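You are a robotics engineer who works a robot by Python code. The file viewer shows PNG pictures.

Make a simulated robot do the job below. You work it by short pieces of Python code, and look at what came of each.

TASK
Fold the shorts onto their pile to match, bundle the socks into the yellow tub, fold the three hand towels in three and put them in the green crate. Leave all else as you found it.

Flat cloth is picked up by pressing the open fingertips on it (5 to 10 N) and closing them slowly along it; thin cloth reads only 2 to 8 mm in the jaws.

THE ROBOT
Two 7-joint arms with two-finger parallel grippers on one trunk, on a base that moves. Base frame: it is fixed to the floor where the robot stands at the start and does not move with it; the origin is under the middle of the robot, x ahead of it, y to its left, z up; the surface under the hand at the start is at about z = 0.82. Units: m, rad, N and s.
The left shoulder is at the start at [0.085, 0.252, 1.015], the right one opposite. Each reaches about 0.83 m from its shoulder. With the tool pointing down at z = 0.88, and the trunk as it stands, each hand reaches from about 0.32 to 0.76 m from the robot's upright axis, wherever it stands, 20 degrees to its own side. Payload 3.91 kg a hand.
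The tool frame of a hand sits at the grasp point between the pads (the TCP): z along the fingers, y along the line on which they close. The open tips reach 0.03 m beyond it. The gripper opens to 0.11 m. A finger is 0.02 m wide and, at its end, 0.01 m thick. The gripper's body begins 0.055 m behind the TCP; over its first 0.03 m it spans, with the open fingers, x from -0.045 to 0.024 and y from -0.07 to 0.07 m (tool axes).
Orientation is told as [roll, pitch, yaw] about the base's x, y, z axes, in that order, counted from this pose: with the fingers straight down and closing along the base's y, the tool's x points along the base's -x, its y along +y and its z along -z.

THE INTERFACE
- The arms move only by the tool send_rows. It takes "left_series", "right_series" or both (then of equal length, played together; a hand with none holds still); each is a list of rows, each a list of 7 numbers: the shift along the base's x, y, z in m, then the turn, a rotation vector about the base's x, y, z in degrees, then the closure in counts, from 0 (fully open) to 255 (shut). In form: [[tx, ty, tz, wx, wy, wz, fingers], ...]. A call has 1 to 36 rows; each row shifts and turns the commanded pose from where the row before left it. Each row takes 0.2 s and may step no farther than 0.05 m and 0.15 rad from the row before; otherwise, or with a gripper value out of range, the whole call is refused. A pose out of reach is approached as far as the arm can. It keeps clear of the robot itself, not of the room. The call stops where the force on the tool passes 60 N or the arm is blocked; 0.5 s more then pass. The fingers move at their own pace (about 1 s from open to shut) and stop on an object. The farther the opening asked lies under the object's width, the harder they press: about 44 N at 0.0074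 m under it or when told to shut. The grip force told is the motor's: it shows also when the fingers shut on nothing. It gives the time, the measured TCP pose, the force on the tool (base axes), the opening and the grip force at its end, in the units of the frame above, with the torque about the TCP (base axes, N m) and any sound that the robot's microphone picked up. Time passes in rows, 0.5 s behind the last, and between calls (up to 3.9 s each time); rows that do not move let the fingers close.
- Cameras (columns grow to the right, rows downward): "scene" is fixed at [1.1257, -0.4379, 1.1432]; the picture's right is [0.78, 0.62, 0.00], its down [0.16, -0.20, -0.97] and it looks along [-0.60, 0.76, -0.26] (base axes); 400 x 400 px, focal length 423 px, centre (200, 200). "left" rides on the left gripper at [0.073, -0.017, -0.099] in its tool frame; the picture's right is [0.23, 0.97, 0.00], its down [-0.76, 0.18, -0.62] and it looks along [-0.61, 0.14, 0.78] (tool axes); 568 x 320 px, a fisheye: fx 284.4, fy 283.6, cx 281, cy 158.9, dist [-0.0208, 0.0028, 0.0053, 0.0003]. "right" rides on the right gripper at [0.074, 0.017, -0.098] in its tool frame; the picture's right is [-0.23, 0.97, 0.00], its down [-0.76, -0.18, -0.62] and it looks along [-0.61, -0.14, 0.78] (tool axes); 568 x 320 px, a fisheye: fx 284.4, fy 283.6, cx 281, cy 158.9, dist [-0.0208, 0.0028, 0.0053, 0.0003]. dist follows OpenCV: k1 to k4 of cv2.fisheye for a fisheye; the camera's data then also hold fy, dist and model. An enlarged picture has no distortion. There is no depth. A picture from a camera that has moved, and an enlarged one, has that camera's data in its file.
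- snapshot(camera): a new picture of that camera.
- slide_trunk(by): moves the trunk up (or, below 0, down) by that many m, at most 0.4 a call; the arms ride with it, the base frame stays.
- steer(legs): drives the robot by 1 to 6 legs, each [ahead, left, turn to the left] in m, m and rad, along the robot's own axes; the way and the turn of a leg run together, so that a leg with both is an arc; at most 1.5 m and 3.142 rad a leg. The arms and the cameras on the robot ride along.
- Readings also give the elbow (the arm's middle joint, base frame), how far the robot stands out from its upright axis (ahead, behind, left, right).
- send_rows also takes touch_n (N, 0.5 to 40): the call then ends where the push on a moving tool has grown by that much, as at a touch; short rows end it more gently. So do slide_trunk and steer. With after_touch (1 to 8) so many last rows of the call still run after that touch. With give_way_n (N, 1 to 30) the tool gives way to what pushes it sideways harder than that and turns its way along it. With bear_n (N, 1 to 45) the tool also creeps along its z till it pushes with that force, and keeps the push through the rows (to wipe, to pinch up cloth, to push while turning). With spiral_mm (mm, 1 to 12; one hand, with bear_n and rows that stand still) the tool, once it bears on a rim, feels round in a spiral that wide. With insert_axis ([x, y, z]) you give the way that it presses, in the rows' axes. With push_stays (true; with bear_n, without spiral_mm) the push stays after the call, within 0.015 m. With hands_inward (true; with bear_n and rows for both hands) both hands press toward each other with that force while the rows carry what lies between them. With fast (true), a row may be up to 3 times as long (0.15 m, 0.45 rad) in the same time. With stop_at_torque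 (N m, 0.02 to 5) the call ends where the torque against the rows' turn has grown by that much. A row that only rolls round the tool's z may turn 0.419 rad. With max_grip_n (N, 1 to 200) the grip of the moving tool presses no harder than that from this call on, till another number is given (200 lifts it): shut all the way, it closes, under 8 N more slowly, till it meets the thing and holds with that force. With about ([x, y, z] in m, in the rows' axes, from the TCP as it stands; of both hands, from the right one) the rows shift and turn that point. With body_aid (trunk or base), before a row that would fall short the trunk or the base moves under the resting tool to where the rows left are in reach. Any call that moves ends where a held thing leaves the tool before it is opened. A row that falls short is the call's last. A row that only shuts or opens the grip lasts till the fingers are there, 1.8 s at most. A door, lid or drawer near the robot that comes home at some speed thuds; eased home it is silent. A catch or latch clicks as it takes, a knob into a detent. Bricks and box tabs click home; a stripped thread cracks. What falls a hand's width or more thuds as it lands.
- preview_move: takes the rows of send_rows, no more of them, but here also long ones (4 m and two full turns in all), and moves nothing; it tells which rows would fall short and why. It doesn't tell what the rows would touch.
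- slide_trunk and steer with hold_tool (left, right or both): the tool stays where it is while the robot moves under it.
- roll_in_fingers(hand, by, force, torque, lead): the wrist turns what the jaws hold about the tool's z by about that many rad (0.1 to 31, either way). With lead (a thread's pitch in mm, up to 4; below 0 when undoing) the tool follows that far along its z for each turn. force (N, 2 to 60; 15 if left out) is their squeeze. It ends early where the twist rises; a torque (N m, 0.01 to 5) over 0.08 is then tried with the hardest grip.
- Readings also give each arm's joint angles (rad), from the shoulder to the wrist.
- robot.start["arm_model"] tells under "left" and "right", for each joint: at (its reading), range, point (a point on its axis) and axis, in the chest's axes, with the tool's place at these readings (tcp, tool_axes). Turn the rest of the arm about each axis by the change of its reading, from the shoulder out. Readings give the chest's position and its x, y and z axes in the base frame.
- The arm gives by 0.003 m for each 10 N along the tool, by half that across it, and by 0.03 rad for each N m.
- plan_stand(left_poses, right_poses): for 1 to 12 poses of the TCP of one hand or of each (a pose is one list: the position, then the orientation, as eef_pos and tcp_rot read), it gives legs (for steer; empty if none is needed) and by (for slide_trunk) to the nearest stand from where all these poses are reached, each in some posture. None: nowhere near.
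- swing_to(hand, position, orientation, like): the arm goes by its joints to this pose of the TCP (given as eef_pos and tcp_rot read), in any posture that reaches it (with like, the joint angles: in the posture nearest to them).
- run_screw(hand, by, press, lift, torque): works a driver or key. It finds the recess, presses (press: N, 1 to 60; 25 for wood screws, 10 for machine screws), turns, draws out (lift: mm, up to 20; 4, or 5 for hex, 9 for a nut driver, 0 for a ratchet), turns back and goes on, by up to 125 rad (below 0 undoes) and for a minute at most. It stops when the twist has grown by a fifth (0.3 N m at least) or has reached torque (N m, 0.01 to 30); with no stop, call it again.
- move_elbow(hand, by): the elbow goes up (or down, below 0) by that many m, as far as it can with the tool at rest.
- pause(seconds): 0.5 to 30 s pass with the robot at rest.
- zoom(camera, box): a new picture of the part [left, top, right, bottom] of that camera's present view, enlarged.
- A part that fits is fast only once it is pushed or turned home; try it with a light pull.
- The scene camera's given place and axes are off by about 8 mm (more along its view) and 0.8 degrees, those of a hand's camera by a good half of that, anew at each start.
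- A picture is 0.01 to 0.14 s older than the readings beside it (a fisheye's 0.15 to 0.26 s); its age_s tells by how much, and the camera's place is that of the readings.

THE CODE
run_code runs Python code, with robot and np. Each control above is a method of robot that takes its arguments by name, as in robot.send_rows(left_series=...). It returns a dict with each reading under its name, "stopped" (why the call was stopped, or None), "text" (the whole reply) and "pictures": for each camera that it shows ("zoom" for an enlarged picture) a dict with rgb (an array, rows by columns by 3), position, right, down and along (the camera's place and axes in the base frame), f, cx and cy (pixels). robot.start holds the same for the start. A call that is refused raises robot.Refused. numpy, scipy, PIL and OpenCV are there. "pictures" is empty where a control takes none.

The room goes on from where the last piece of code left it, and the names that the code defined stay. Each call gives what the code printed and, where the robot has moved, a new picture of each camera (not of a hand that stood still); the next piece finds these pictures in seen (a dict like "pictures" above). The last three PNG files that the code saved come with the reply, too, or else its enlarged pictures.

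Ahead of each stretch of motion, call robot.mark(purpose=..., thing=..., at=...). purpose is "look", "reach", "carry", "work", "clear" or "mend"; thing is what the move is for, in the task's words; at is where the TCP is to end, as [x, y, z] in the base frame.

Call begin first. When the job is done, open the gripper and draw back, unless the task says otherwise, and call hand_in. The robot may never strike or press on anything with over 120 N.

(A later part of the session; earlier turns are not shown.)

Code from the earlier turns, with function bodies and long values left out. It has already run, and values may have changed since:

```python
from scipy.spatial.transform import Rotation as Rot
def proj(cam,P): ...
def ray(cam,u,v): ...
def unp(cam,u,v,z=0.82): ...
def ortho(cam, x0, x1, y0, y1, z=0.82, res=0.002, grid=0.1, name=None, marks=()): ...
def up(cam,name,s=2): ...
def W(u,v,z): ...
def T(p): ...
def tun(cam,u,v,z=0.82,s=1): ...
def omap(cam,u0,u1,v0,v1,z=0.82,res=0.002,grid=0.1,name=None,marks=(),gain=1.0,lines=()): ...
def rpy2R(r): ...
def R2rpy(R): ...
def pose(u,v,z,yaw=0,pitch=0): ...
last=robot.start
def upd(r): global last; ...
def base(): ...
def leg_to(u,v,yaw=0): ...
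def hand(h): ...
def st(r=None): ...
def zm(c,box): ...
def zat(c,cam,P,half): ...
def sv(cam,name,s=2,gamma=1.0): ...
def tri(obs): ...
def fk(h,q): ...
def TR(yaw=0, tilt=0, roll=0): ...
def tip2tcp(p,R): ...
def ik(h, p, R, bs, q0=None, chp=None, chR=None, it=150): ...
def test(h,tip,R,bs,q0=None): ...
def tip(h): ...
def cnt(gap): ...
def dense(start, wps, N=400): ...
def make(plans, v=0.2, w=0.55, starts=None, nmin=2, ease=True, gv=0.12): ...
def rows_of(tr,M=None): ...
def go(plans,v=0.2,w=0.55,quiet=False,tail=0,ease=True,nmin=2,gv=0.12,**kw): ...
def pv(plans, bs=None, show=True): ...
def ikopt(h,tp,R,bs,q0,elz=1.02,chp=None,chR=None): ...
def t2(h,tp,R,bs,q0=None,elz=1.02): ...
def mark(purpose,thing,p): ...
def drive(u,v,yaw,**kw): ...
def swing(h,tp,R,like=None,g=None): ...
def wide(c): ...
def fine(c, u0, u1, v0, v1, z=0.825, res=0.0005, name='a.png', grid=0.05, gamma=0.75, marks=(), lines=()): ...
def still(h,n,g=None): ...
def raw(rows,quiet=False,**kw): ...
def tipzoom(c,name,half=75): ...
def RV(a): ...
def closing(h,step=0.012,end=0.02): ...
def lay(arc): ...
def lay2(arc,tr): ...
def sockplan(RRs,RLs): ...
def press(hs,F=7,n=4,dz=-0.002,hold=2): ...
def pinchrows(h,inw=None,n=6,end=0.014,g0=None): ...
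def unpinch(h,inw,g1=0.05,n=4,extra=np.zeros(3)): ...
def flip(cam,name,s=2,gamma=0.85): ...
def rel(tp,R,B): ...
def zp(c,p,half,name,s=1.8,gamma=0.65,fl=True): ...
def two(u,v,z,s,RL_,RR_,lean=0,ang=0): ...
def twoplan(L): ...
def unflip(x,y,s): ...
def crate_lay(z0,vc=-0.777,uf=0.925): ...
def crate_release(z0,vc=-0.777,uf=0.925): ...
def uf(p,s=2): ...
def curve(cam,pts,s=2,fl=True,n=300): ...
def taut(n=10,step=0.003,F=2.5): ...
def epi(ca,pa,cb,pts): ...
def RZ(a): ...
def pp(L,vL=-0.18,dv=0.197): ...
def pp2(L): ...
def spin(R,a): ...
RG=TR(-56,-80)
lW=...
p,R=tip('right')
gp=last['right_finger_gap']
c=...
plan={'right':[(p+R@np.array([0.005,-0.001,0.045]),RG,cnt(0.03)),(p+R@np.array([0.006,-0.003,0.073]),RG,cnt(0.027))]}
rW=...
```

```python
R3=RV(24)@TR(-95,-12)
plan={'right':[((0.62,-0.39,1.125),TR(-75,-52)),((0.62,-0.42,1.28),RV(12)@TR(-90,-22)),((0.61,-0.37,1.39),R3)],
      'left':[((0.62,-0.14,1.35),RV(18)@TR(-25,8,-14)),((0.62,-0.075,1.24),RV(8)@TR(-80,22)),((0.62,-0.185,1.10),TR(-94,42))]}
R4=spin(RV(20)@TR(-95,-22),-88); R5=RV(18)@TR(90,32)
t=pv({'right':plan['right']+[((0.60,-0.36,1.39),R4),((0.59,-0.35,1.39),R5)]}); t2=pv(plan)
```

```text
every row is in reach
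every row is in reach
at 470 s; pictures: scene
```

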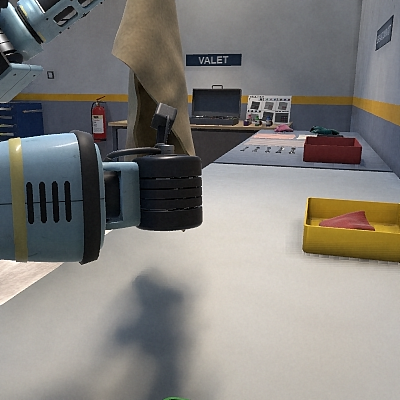

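```python
mark('work','hand towels',(0.60,-0.376,1.417))
go(plan,v=0.14,w=0.6,tail=1)
sS=zm('scene',[0,0,300,300]); sv(sS,'a.png',2.5,0.7)
flip(wide('left'),'b.png',1.6,0.8); sv(wide('right'),'c.png',1.6,0.7)
```

```text
NOTE ["left joints allow a turn about the tool's z of: [2.269, -4.189]", "right joints allow a turn about the tool's z of: [3.491, -2.618]"]
rows 26
t 475.3 stopped None base [ 0.155 -0.277  0.015] trunk [-0.475, 0.039]
left [ 0.6221 -0.165   1.1227] rpy [  0.  -41.7 -94. ] F [ 0.7 -0.3  0.4] gap 0.0042 gf 44.0 elbow [0.44 0.19 1.18] q [ 1.62  0.76 -1.14  1.78  1.91 -1.3  -0.67]
right [ 0.5974 -0.3763  1.4166] rpy [ 24.2  13.1 -89.3] F [ 1.   0.  -1.5] gap 0.0027 gf 44.1 elbow [ 0.44 -0.66  1.41] q [ 2.48  0.48 -1.28  1.53 -1.3   1.77 -0.34]
at 477 s; pictures: scene, right, left, a.png, b.png, c.png
```

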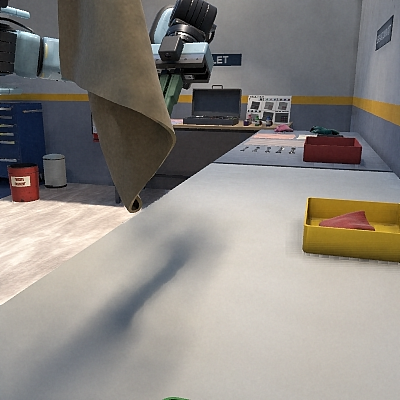

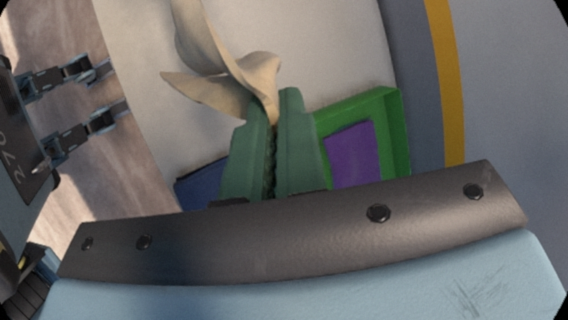

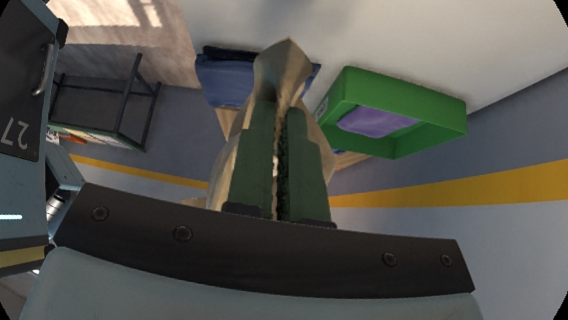

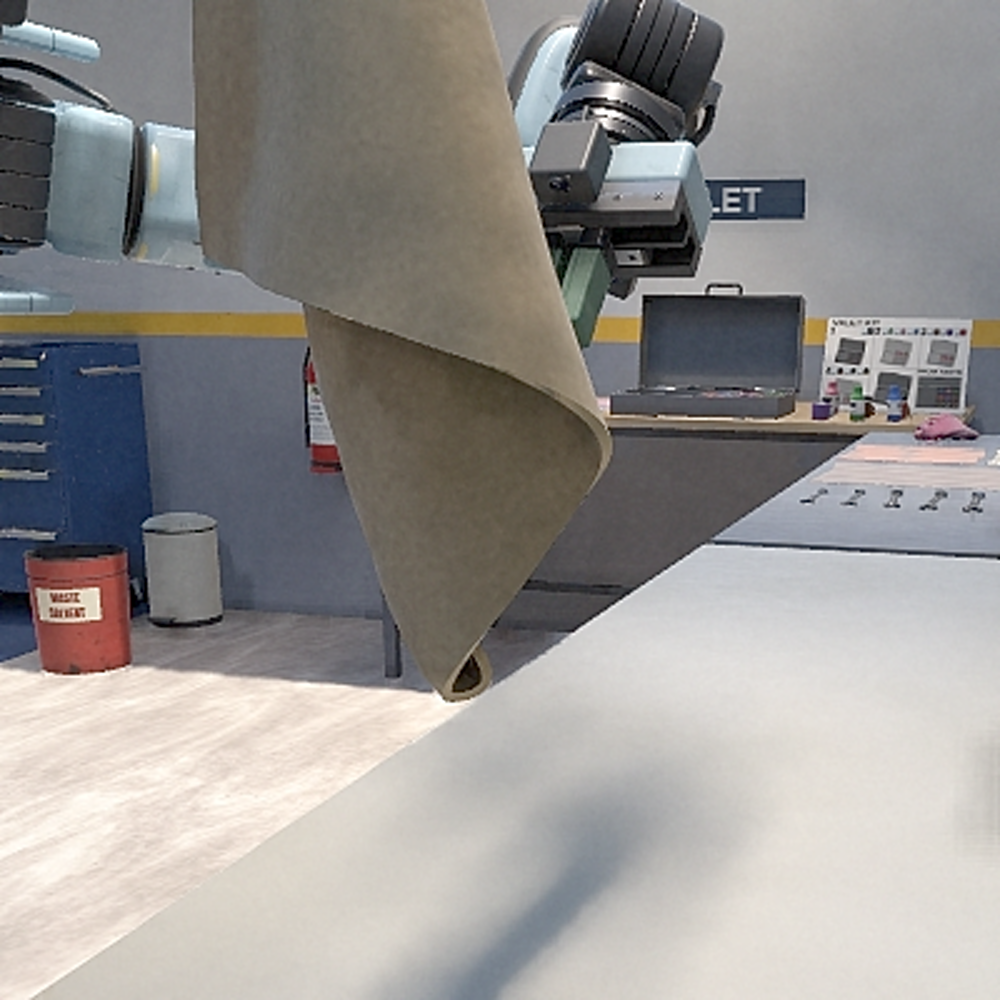

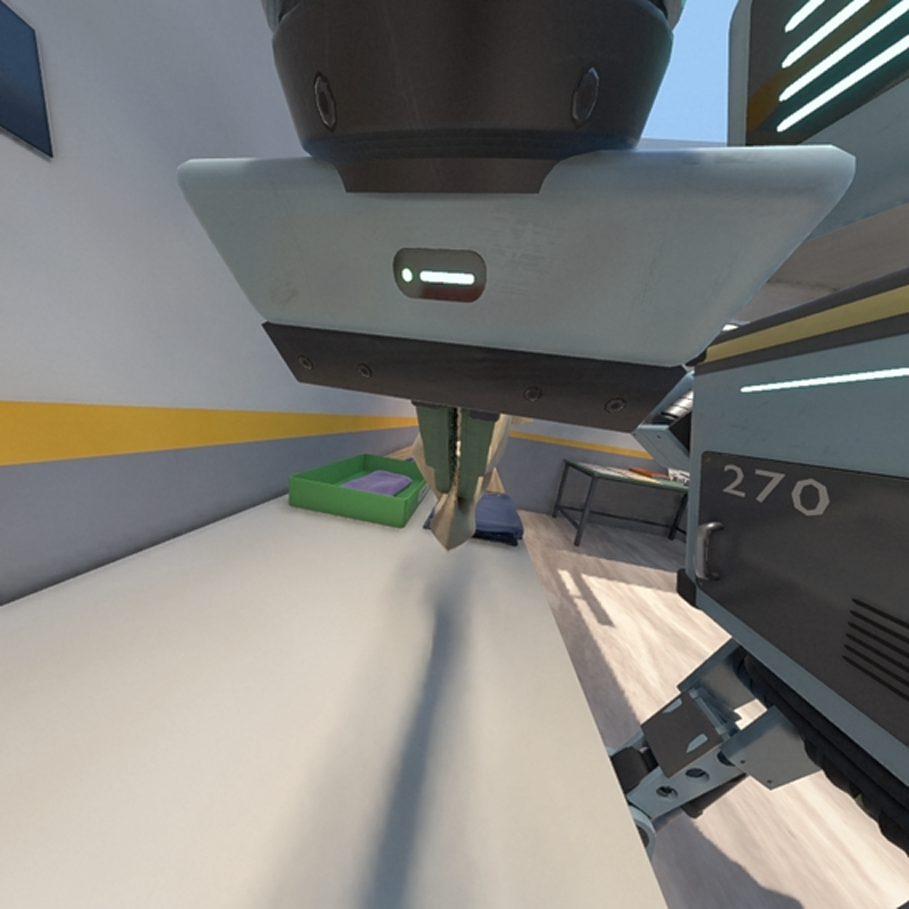

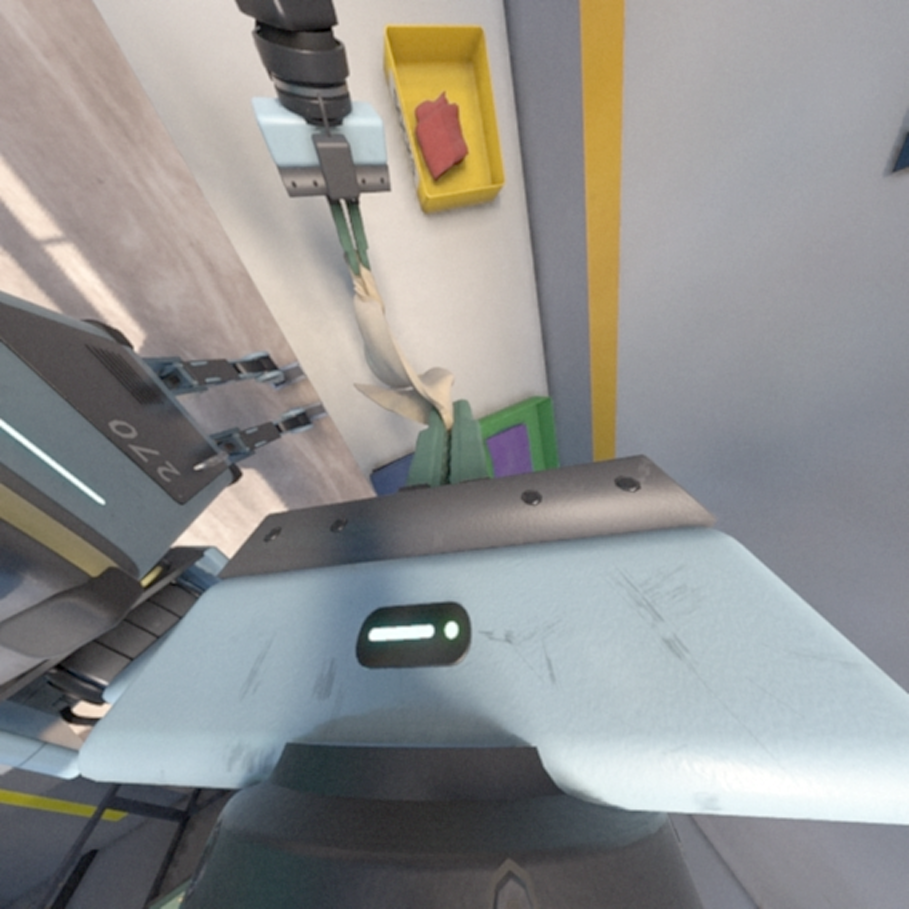

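```python
mark('clear','hand towels',(0.615,-0.13,1.17))
raw({'left':[[0,0,0,0,0,0,cnt(0.035)]]},quiet=True)
plan={'left':[((0.62,-0.15,1.135),TR(-94,52)),((0.61,-0.16,1.16),TR(-95,78))],'right':[((0.605,-0.365,1.39),spin(RV(22)@TR(-95,-17),-40)),((0.60,-0.36,1.39),R4)]}
if 'every row' in pv(plan):
    go(plan,v=0.1,w=0.6,tail=6)
    sS=zm('scene',[0,0,300,300]); sv(sS,'a.png',2.5,0.7)
    lW=zp('left',(0.6,-0.34,1.15),110,'b.png',s=1.9,gamma=0.7); sv(wide('right'),'c.png',1.6,0.7)
```

```text
NOTE ['left_mean force: [0.64, 0.0, 0.15]', 'right_mean force: [1.01, 0.22, -1.25]', "left joints allow a turn about the tool's z of: [2.269, -4.189]"]
every row is in reach
NOTE ['left_mean force: [1.22, -0.43, -0.26]', 'right_mean force: [1.14, 0.56, -1.31]', "left joints allow a turn about the tool's z of: [2.269, -4.363]", "right joints allow a turn about the tool's z of: [1.92, -4.189]"]
rows 21
t 482.5 stopped None base [ 0.155 -0.277  0.015] trunk [-0.475, 0.039]
left [ 0.6128 -0.1306  1.1661] rpy [  0.4 -78.1 -95.3] F [ 1.  -1.  -0.4] gap 0.0354 gf 0.0 elbow [0.38 0.22 1.12] q [ 1.28  0.88 -0.83  1.77  2.4  -1.09 -1.07]
right [ 0.5896 -0.3712  1.4158] rpy [-22.9  20.5 176.6] F [ 1.2  0.2 -1.2] gap 0.0027 gf 43.7 elbow [ 0.42 -0.68  1.41] q [ 2.53  0.56 -1.36  1.56 -1.14  1.6   1.18]
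at 485 s; pictures: scene, right, left, a.png, b.png, c.png
```

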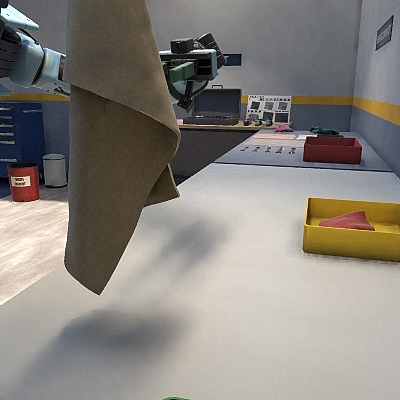

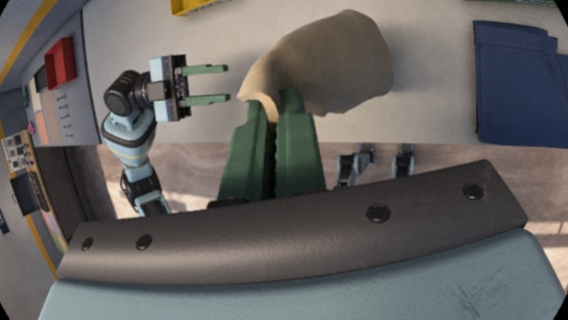

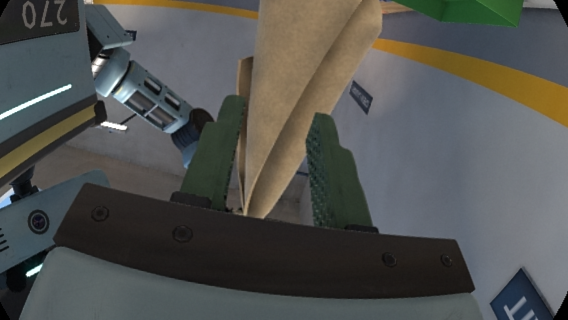

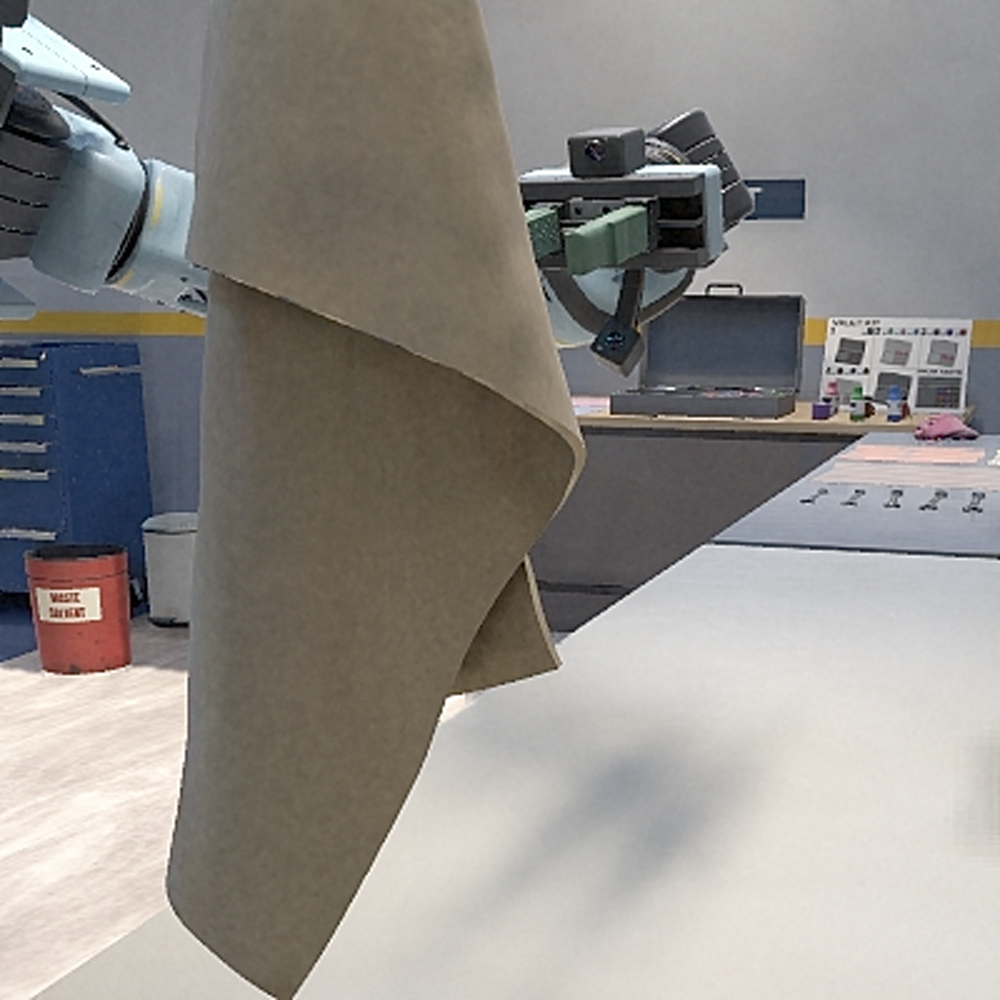

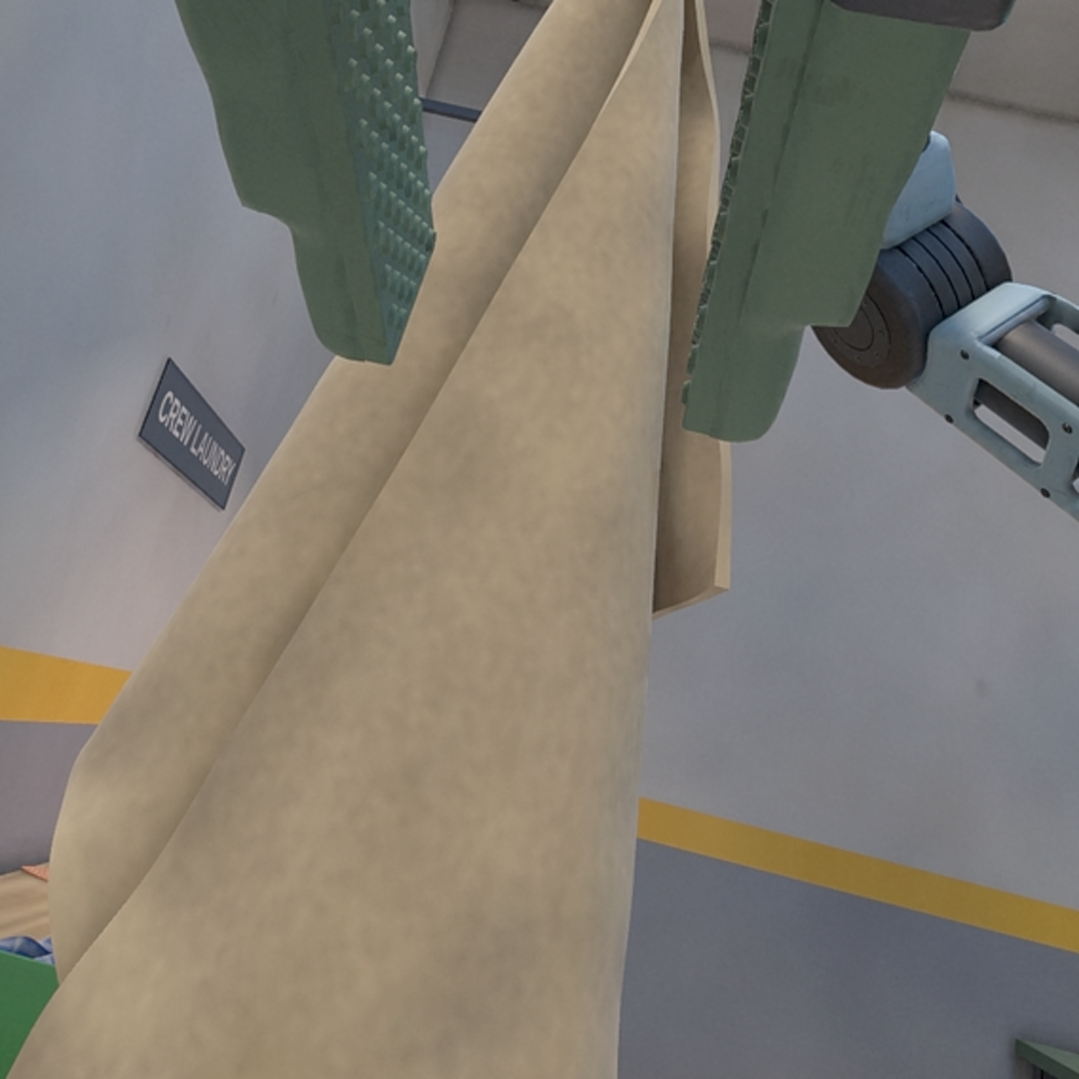

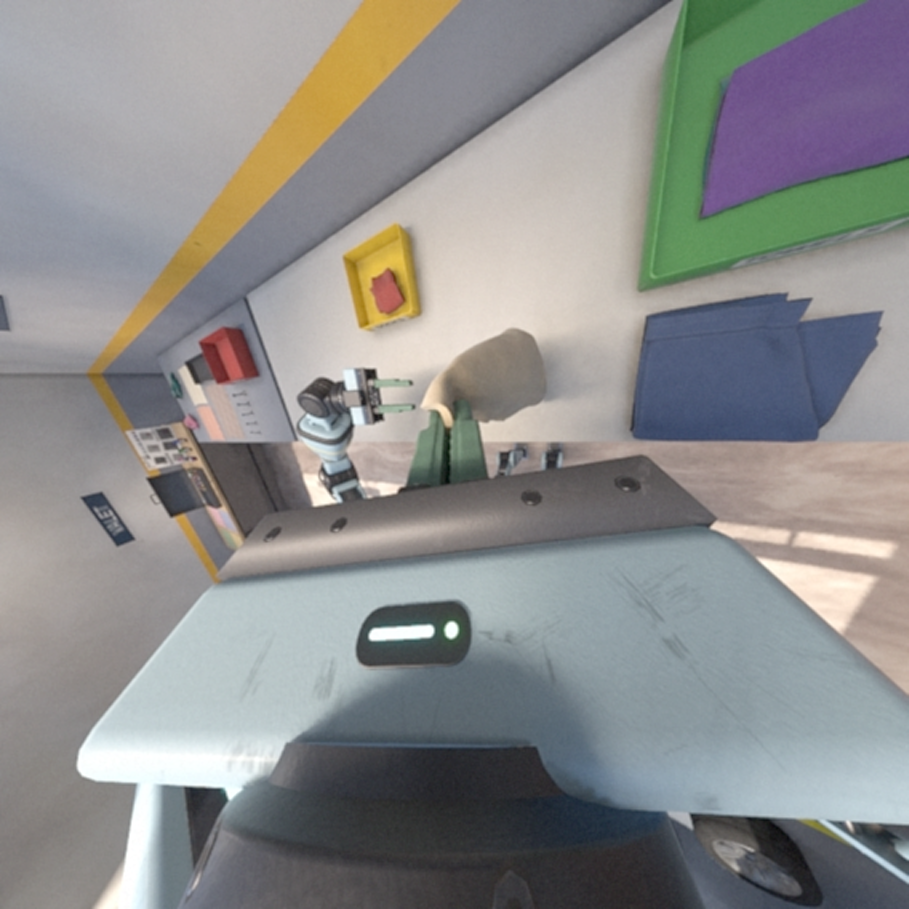

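```python
sS=zp('scene',(0.57,-0.36,1.15),45,'a.png',s=2.5,gamma=0.6)
lW=zp('left',(0.56,-0.36,1.15),50,'b.png',s=1.9,gamma=0.7)
rW=zp('right',(0.58,-0.36,1.15),70,'c.png',s=1.9,gamma=0.7,fl=False)
```

```text
at 488 s; pictures: a.png, b.png, c.png
```

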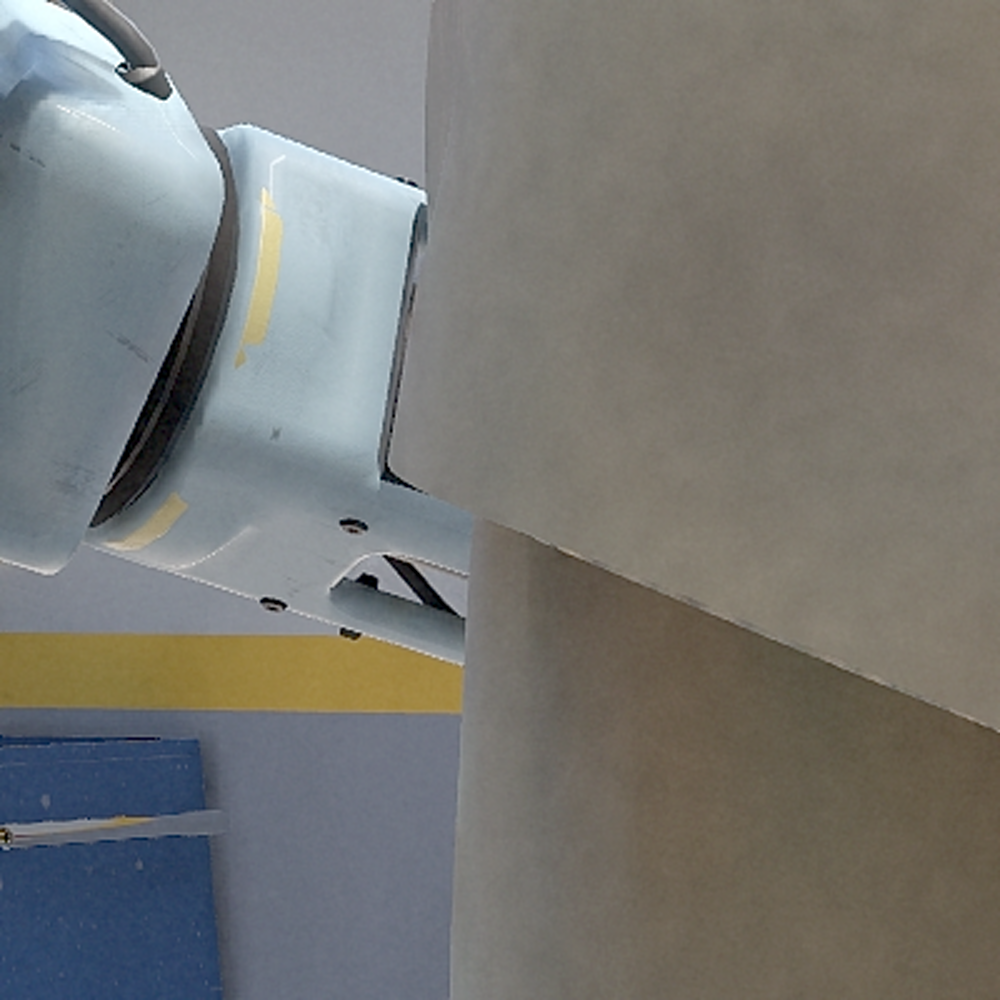

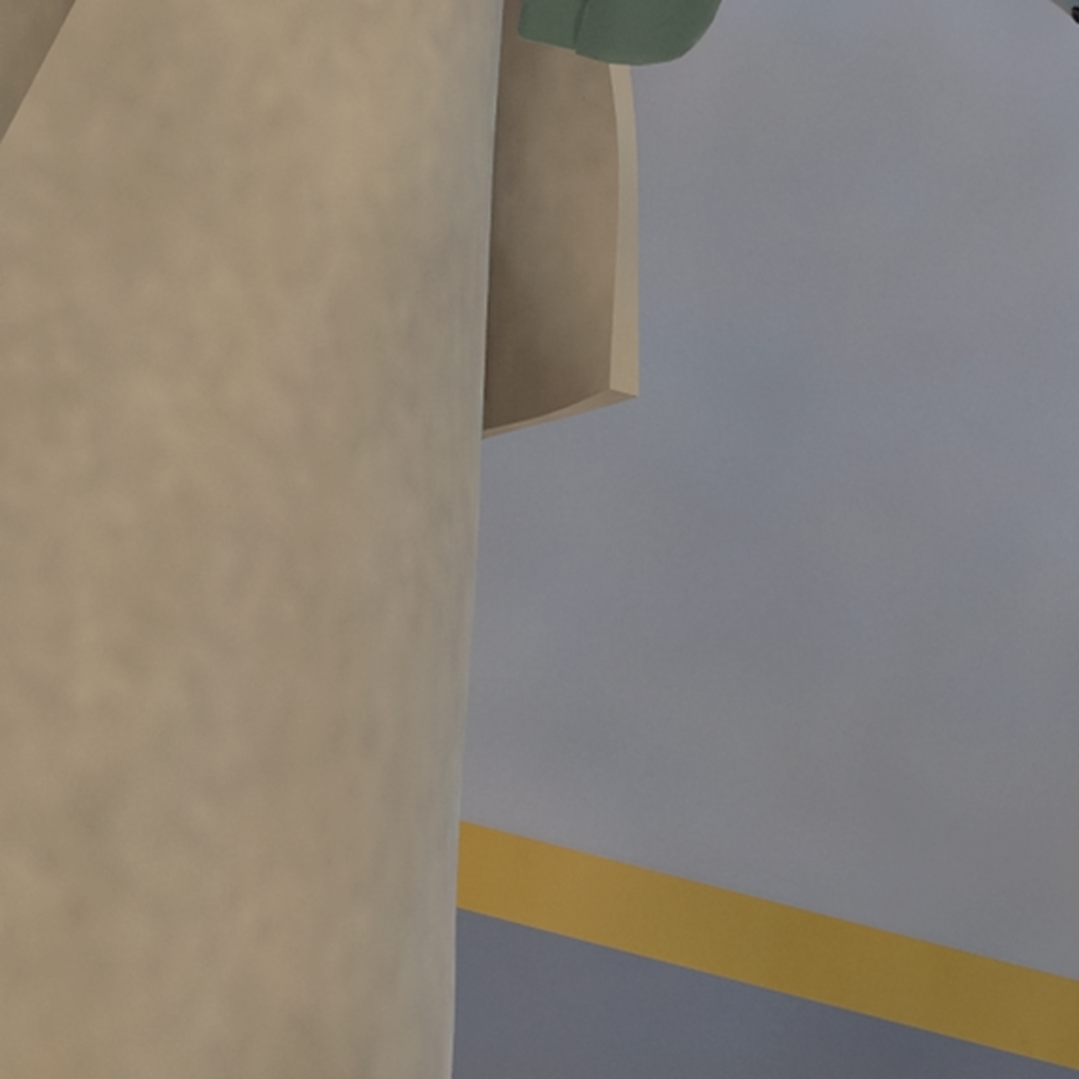

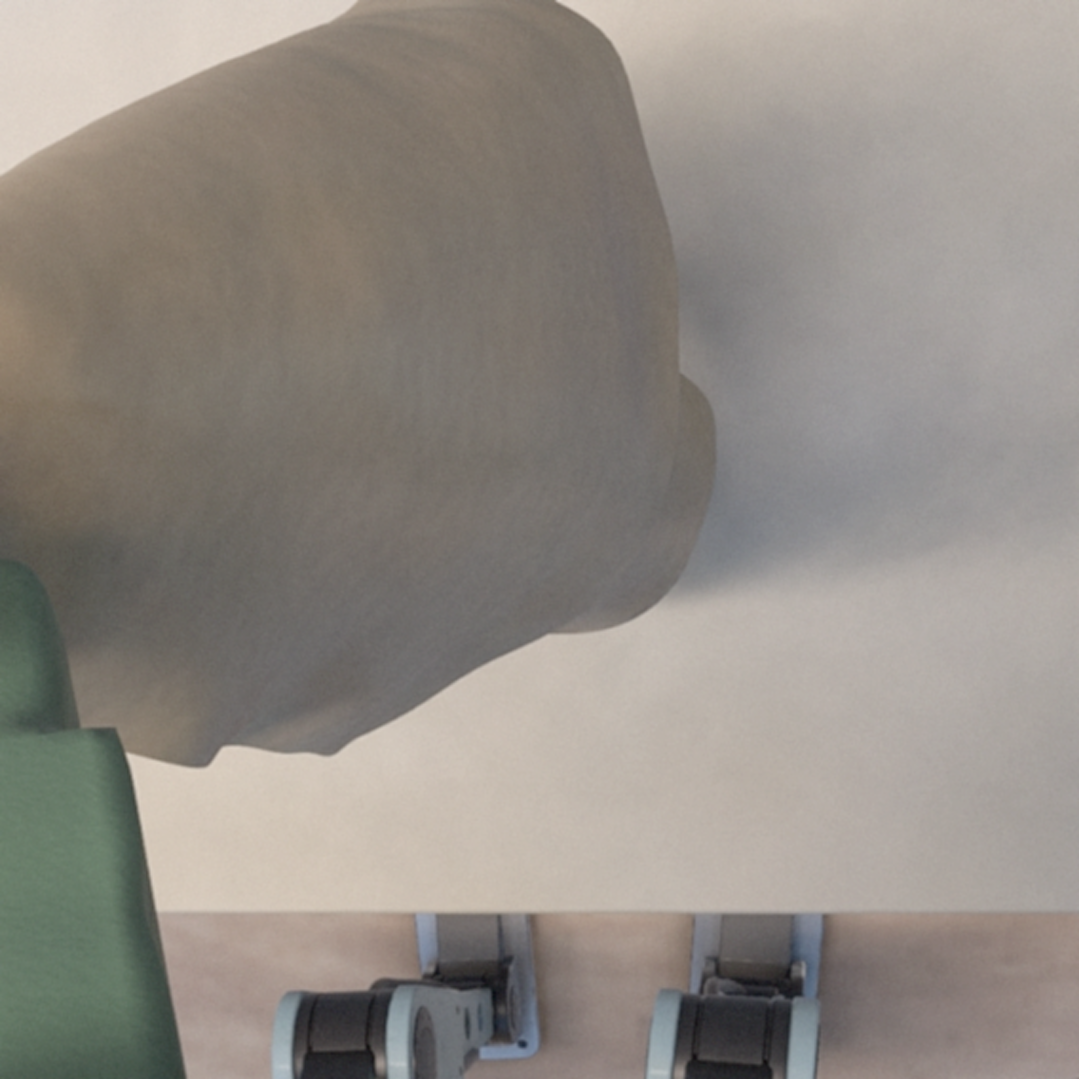

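```python
print('A s+l',tri([(sS,388/2.5,470/2.5),(lW,*uf((638,396),1.9))]))
print('A r+l',tri([(rW,330/1.9,755/1.9),(lW,*uf((638,396),1.9))]))
A,e=tri([(sS,388/2.5,470/2.5),(rW,330/1.9,755/1.9),(lW,*uf((638,396),1.9))]); print(A,e)
for q,dz in [((400,715),0.004),((480,668),0.009),((550,633),0.014),((620,590),0.02)]: print(q,tun(rW,*q,A[2]-dz,1.9).round(3))
cam=T(lW['position']); print(cam)
d=T(ray(lW,*uf((488,300),1.9)))
for vv in (-0.28,-0.32,-0.36,-0.40): print('body silhouette',(cam+d*(vv-cam[1])/d[1]).round(3))
cam=T(sS['position']); d=T(ray(sS,468/2.5,560/2.5))
for vv in (-0.36,-0.40,-0.44): print('scene silhouette',(cam+d*(vv-cam[1])/d[1]).round(3))
print(tip('right'))
```

```text
A s+l (array([ 0.5467, -0.3442,  1.1575]), array([0.0041, 0.0041]))
A r+l (array([ 0.5514, -0.3344,  1.1596]), array([0.0023, 0.0023]))
[ 0.5483 -0.3372  1.157 ] [0.007  0.0056 0.0036]
(400, 715) [ 0.56  -0.348  1.153]
(480, 668) [ 0.568 -0.364  1.148]
(550, 633) [ 0.573 -0.377  1.143]
(620, 590) [ 0.58  -0.389  1.137]
[ 0.6055306  -0.01767171  1.1154    ]
body silhouette [ 0.575 -0.28   1.158]
body silhouette [ 0.571 -0.32   1.165]
body silhouette [ 0.566 -0.36   1.171]
body silhouette [ 0.562 -0.4    1.178]
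scene silhouette [ 0.565 -0.36   1.144]
scene silhouette [ 0.591 -0.4    1.144]
scene silhouette [ 0.617 -0.44   1.144]
(array([ 0.59998714, -0.36010785,  1.38992004]), array([[ 0.93496394,  0.08180565,  0.3451815 ],
       [-0.05532682, -0.92751311,  0.36967333],
       [ 0.35040174, -0.36472902, -0.86266527]]))
at 488 s; pictures: none, as the robot has not moved
```

```python
pr,Rr=tip('right'); RG=TR(-88,80)
plan={'right':[((0.605,-0.36,1.39),RZ(-33)@Rr)],'left':[((0.570,-0.255,1.178),RG,cnt(0.03))]}
if 'every row' in pv(plan):
    mark('reach','hand towels',(0.575,-0.30,1.175))
    go(plan,v=0.07,w=0.35,tail=4)
    r=upd(robot.pause(seconds=0.8))
    sS=zp('scene',(0.575,-0.30,1.16),45,'a.png',s=2.5,gamma=0.6)
    lW=zp('left',(0.575,-0.32,1.16),90,'b.png',s=1.9,gamma=0.7)
    rW=zp('right',(0.575,-0.30,1.16),60,'c.png',s=1.9,gamma=0.7,fl=False)
```

```text
every row is in reach
NOTE ['left_mean force: [1.78, -0.45, -0.02]', 'right_mean force: [0.86, 0.24, -1.01]', "left joints allow a turn about the tool's z of: [2.443, -4.189]", "right joints allow a turn about the tool's z of: [1.222, -4.712]"]
rows 14
t 490.9 stopped None base [ 0.155 -0.277  0.015] trunk [-0.475, 0.039]
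left [ 0.5685 -0.2255  1.1828] rpy [  0.6 -80.1 -88.6] F [ 1.2 -0.9 -0.1] gap 0.0324 gf 0.0 elbow [0.4  0.21 1.12] q [ 1.37  0.84 -0.99  2.08  2.13 -0.66 -0.72]
right [ 0.5896 -0.3638  1.4159] rpy [-23.   20.5 143.7] F [ 1.  -0.3 -1.1] gap 0.0027 gf 43.7 elbow [ 0.4  -0.65  1.45] q [ 2.68  0.47 -1.52  1.58 -1.24  1.65  1.76]
at 492 s; pictures: scene, right, left, a.png, b.png, c.png
```

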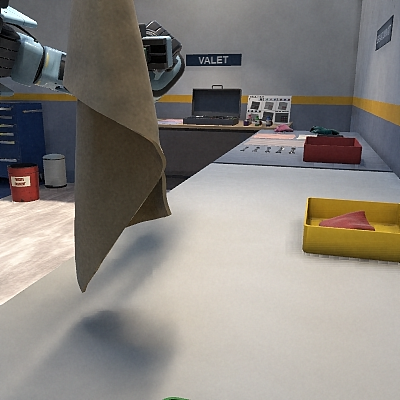

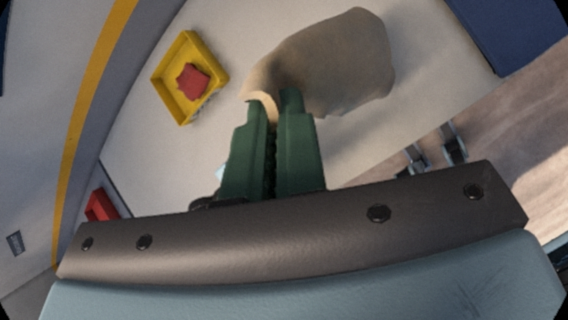

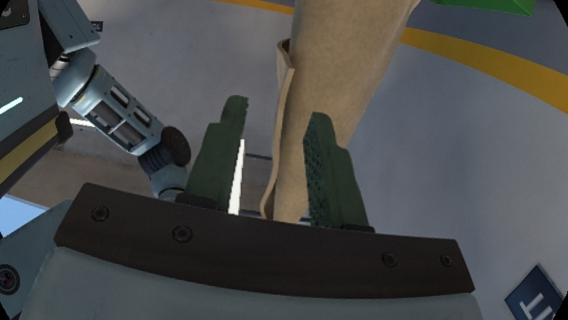

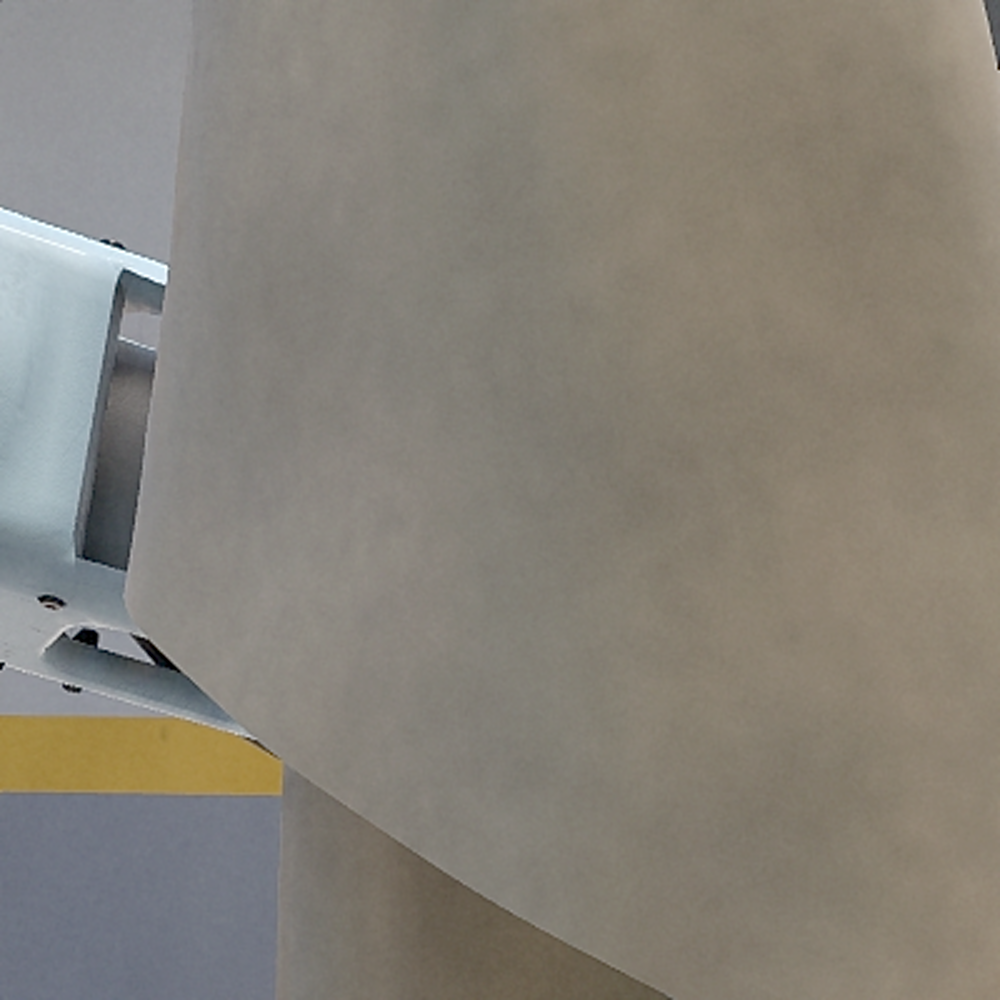

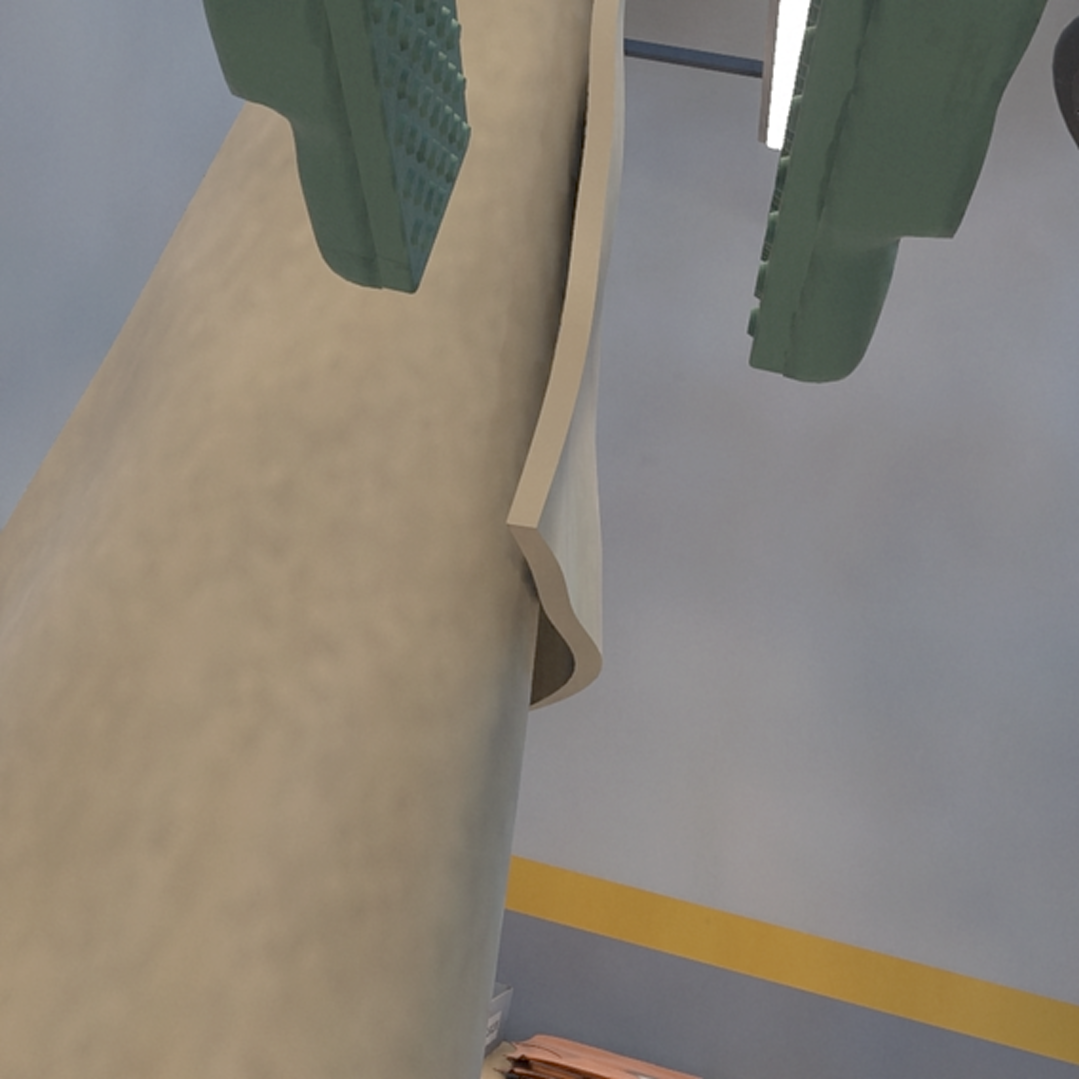

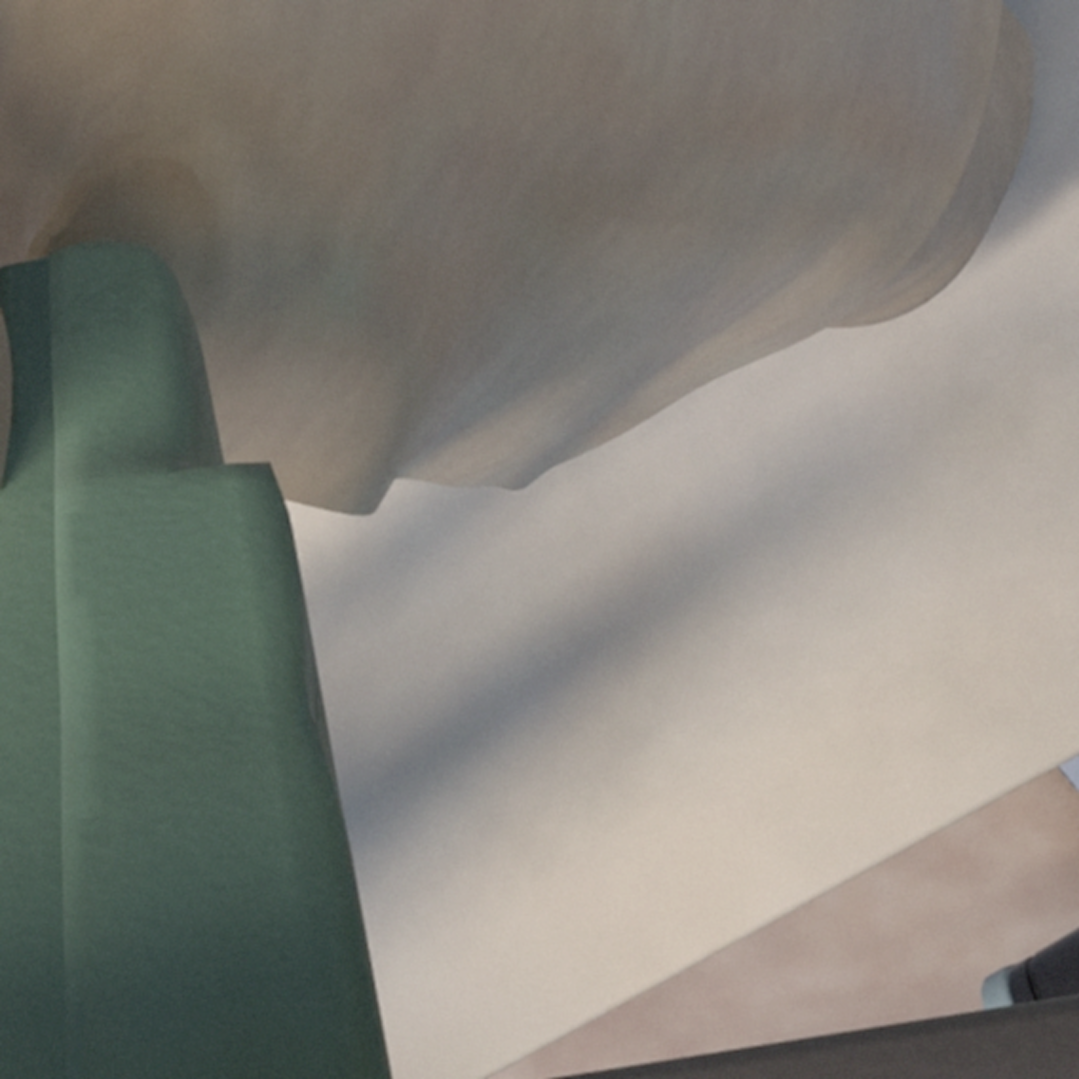

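```python
p,R=tip('left'); print(p)
for s in (1,-1):
    q=p+s*last['left_finger_gap']/2*R[:,1]+0.01*R[:,0]; print(((568-proj(lW,W(*q)))*1.9).round())
for dy in (0,35,70):
    c,e=tri([(rW,520/1.9,(490+dy)/1.9),(lW,*uf((522-25,526+22),1.9))]); print(c,e,'tool',(R.T@(c-p)).round(4))
cam=T(lW['position'])
for q in [(555,400),(560,600),(590,660)]:
    d=T(ray(lW,*uf((q[0]-25,q[1]+22),1.9))); print(q,[ (R.T@(cam+d*s-p)).round(3) for s in (0.19,0.21,0.23,0.25)])
```

```text
[ 0.56956151 -0.2548624   1.17754213]
[398. 319.]
[720. 387.]
[ 0.5816 -0.3103  1.1573] [0.0013 0.0013] tool [0.0104 0.0101 0.0585]
[ 0.5789 -0.3063  1.1566] [0.0006 0.0006] tool [0.0118 0.0076 0.0546]
[ 0.5762 -0.3023  1.1559] [0.0026 0.0026] tool [0.0131 0.005  0.0506]
(555, 400) [array([-0.001,  0.007,  0.044]), array([-0.009,  0.009,  0.063]), array([-0.017,  0.012,  0.081]), array([-0.025,  0.014,  0.099])]
(560, 600) [array([0.02 , 0.001, 0.053]), array([0.015, 0.003, 0.072]), array([0.009, 0.005, 0.091]), array([0.003, 0.007, 0.11 ])]
(590, 660) [array([ 0.025, -0.004,  0.055]), array([ 0.021, -0.003,  0.074]), array([ 0.016, -0.001,  0.093]), array([0.011, 0.   , 0.113])]
at 492 s; pictures: none, as the robot has not moved
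```

```python
plan={'left':[(p+R@np.array([0.001,0.006,0.04]),RG,cnt(0.024)),(p+R@np.array([0.001,0.005,0.079]),RG,cnt(0.024))]}
if 'every row' in pv(plan):
    mark('reach','hand towels',tuple(p+R@np.array([0.001,0.005,0.049])))
    go(plan,v=0.07,w=0.45,quiet=True)
    raw({'left':[[0,0,0,0,0,0,255]]})
    lW=zp('left',tuple(tip('left')[0]),90,'b.png',s=1.9,gamma=0.6)
    print(np.linalg.norm(tip('left')[0]-tip('right')[0]))
```

```text
every row is in reach
NOTE ["left joints allow a turn about the tool's z of: [2.443, -4.189]"]
NOTE ['left_mean force: [1.63, -0.34, -0.01]', 'right_mean force: [1.01, -0.01, -1.07]', "left joints allow a turn about the tool's z of: [2.443, -4.189]"]
t 495.0 stopped None base [ 0.155 -0.277  0.015] trunk [-0.475, 0.039]
left [ 0.5765 -0.3035  1.1679] rpy [  0.5 -80.1 -88.5] F [ 1.4 -0.9  0. ] gap 0.0024 gf 44.0 elbow [0.45 0.16 1.12] q [ 1.45  0.65 -1.15  2.    1.93 -0.54 -0.57]
right [ 0.5896 -0.3638  1.4157] rpy [-23.   20.5 143.7] F [ 0.8 -0.3 -1. ] gap 0.0027 gf 43.4 elbow [ 0.4  -0.65  1.45] q [ 2.68  0.47 -1.52  1.58 -1.24  1.64  1.76]
tips {'left': array([ 0.5776, -0.3331,  1.1627])}
0.23026197625477782
at 495 s; pictures: scene, left, b.png
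```

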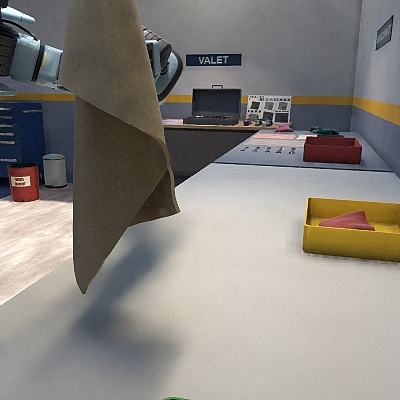

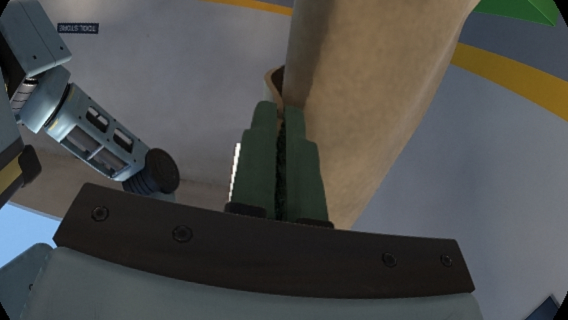

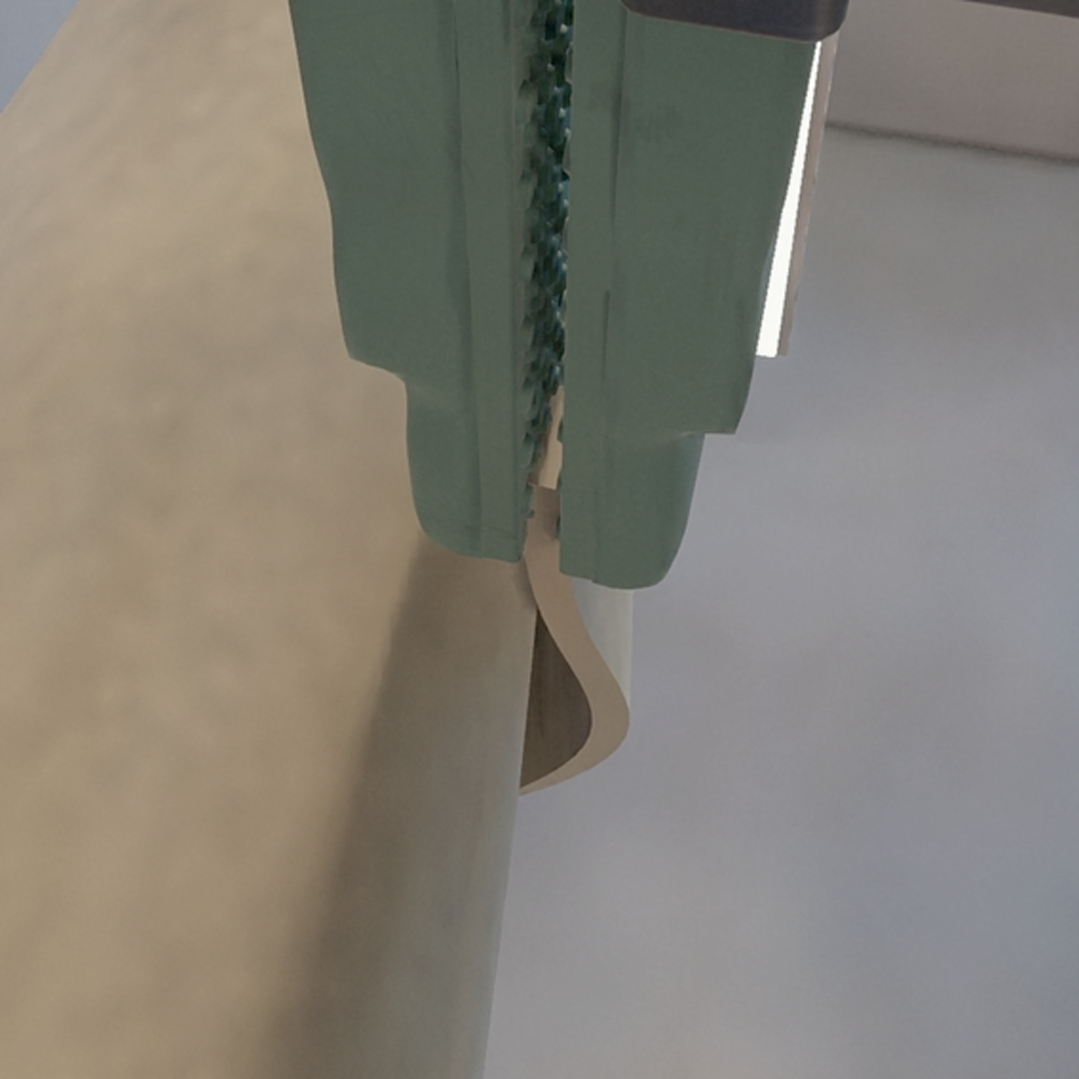

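```python
QL2=TR(-90,14); QR2=TR(90,45)
e=two(0.65,-0.255,1.345,0.225,QL2,QR2,22,0)
plan={'left':[((0.59,-0.255,1.19),TR(-89,62)),((0.615,-0.185,1.245),RV(10)@TR(-90,40)),e[0]],
      'right':[((0.612,-0.362,1.388),RZ(-50)@RV(3)@Rr),((0.625,-0.365,1.378),RV(22)@TR(105,28)),e[1]]}
chk=twoplan([(0.75,-0.255,1.31,0.235,QL2,QR2,24,0),(0.54,-0.255,1.143,0.235,QL2,QR2,8,0),(0.87,-0.26,0.842,0.235,QL2,TR(90,35),22,0)])
t=pv({h:plan[h]+chk[h] for h in plan})
print(np.round(np.degrees([Rot.from_matrix(a[1]@b[1].T).magnitude() for a,b in zip(plan['right'],[(0,tip('right')[1])]+plan['right'][:-1])])))
```

```text
right hand would fall short: row 6 (row 6: the arm is stretched; short by 0.006 m and 0.0 rad; the last pose is in reach with the trunk moved by -0.1 m; with body_aid the robot looks for a place from which the rows are in reach)
[17. 46. 23.]
at 497 s; pictures: scene
```

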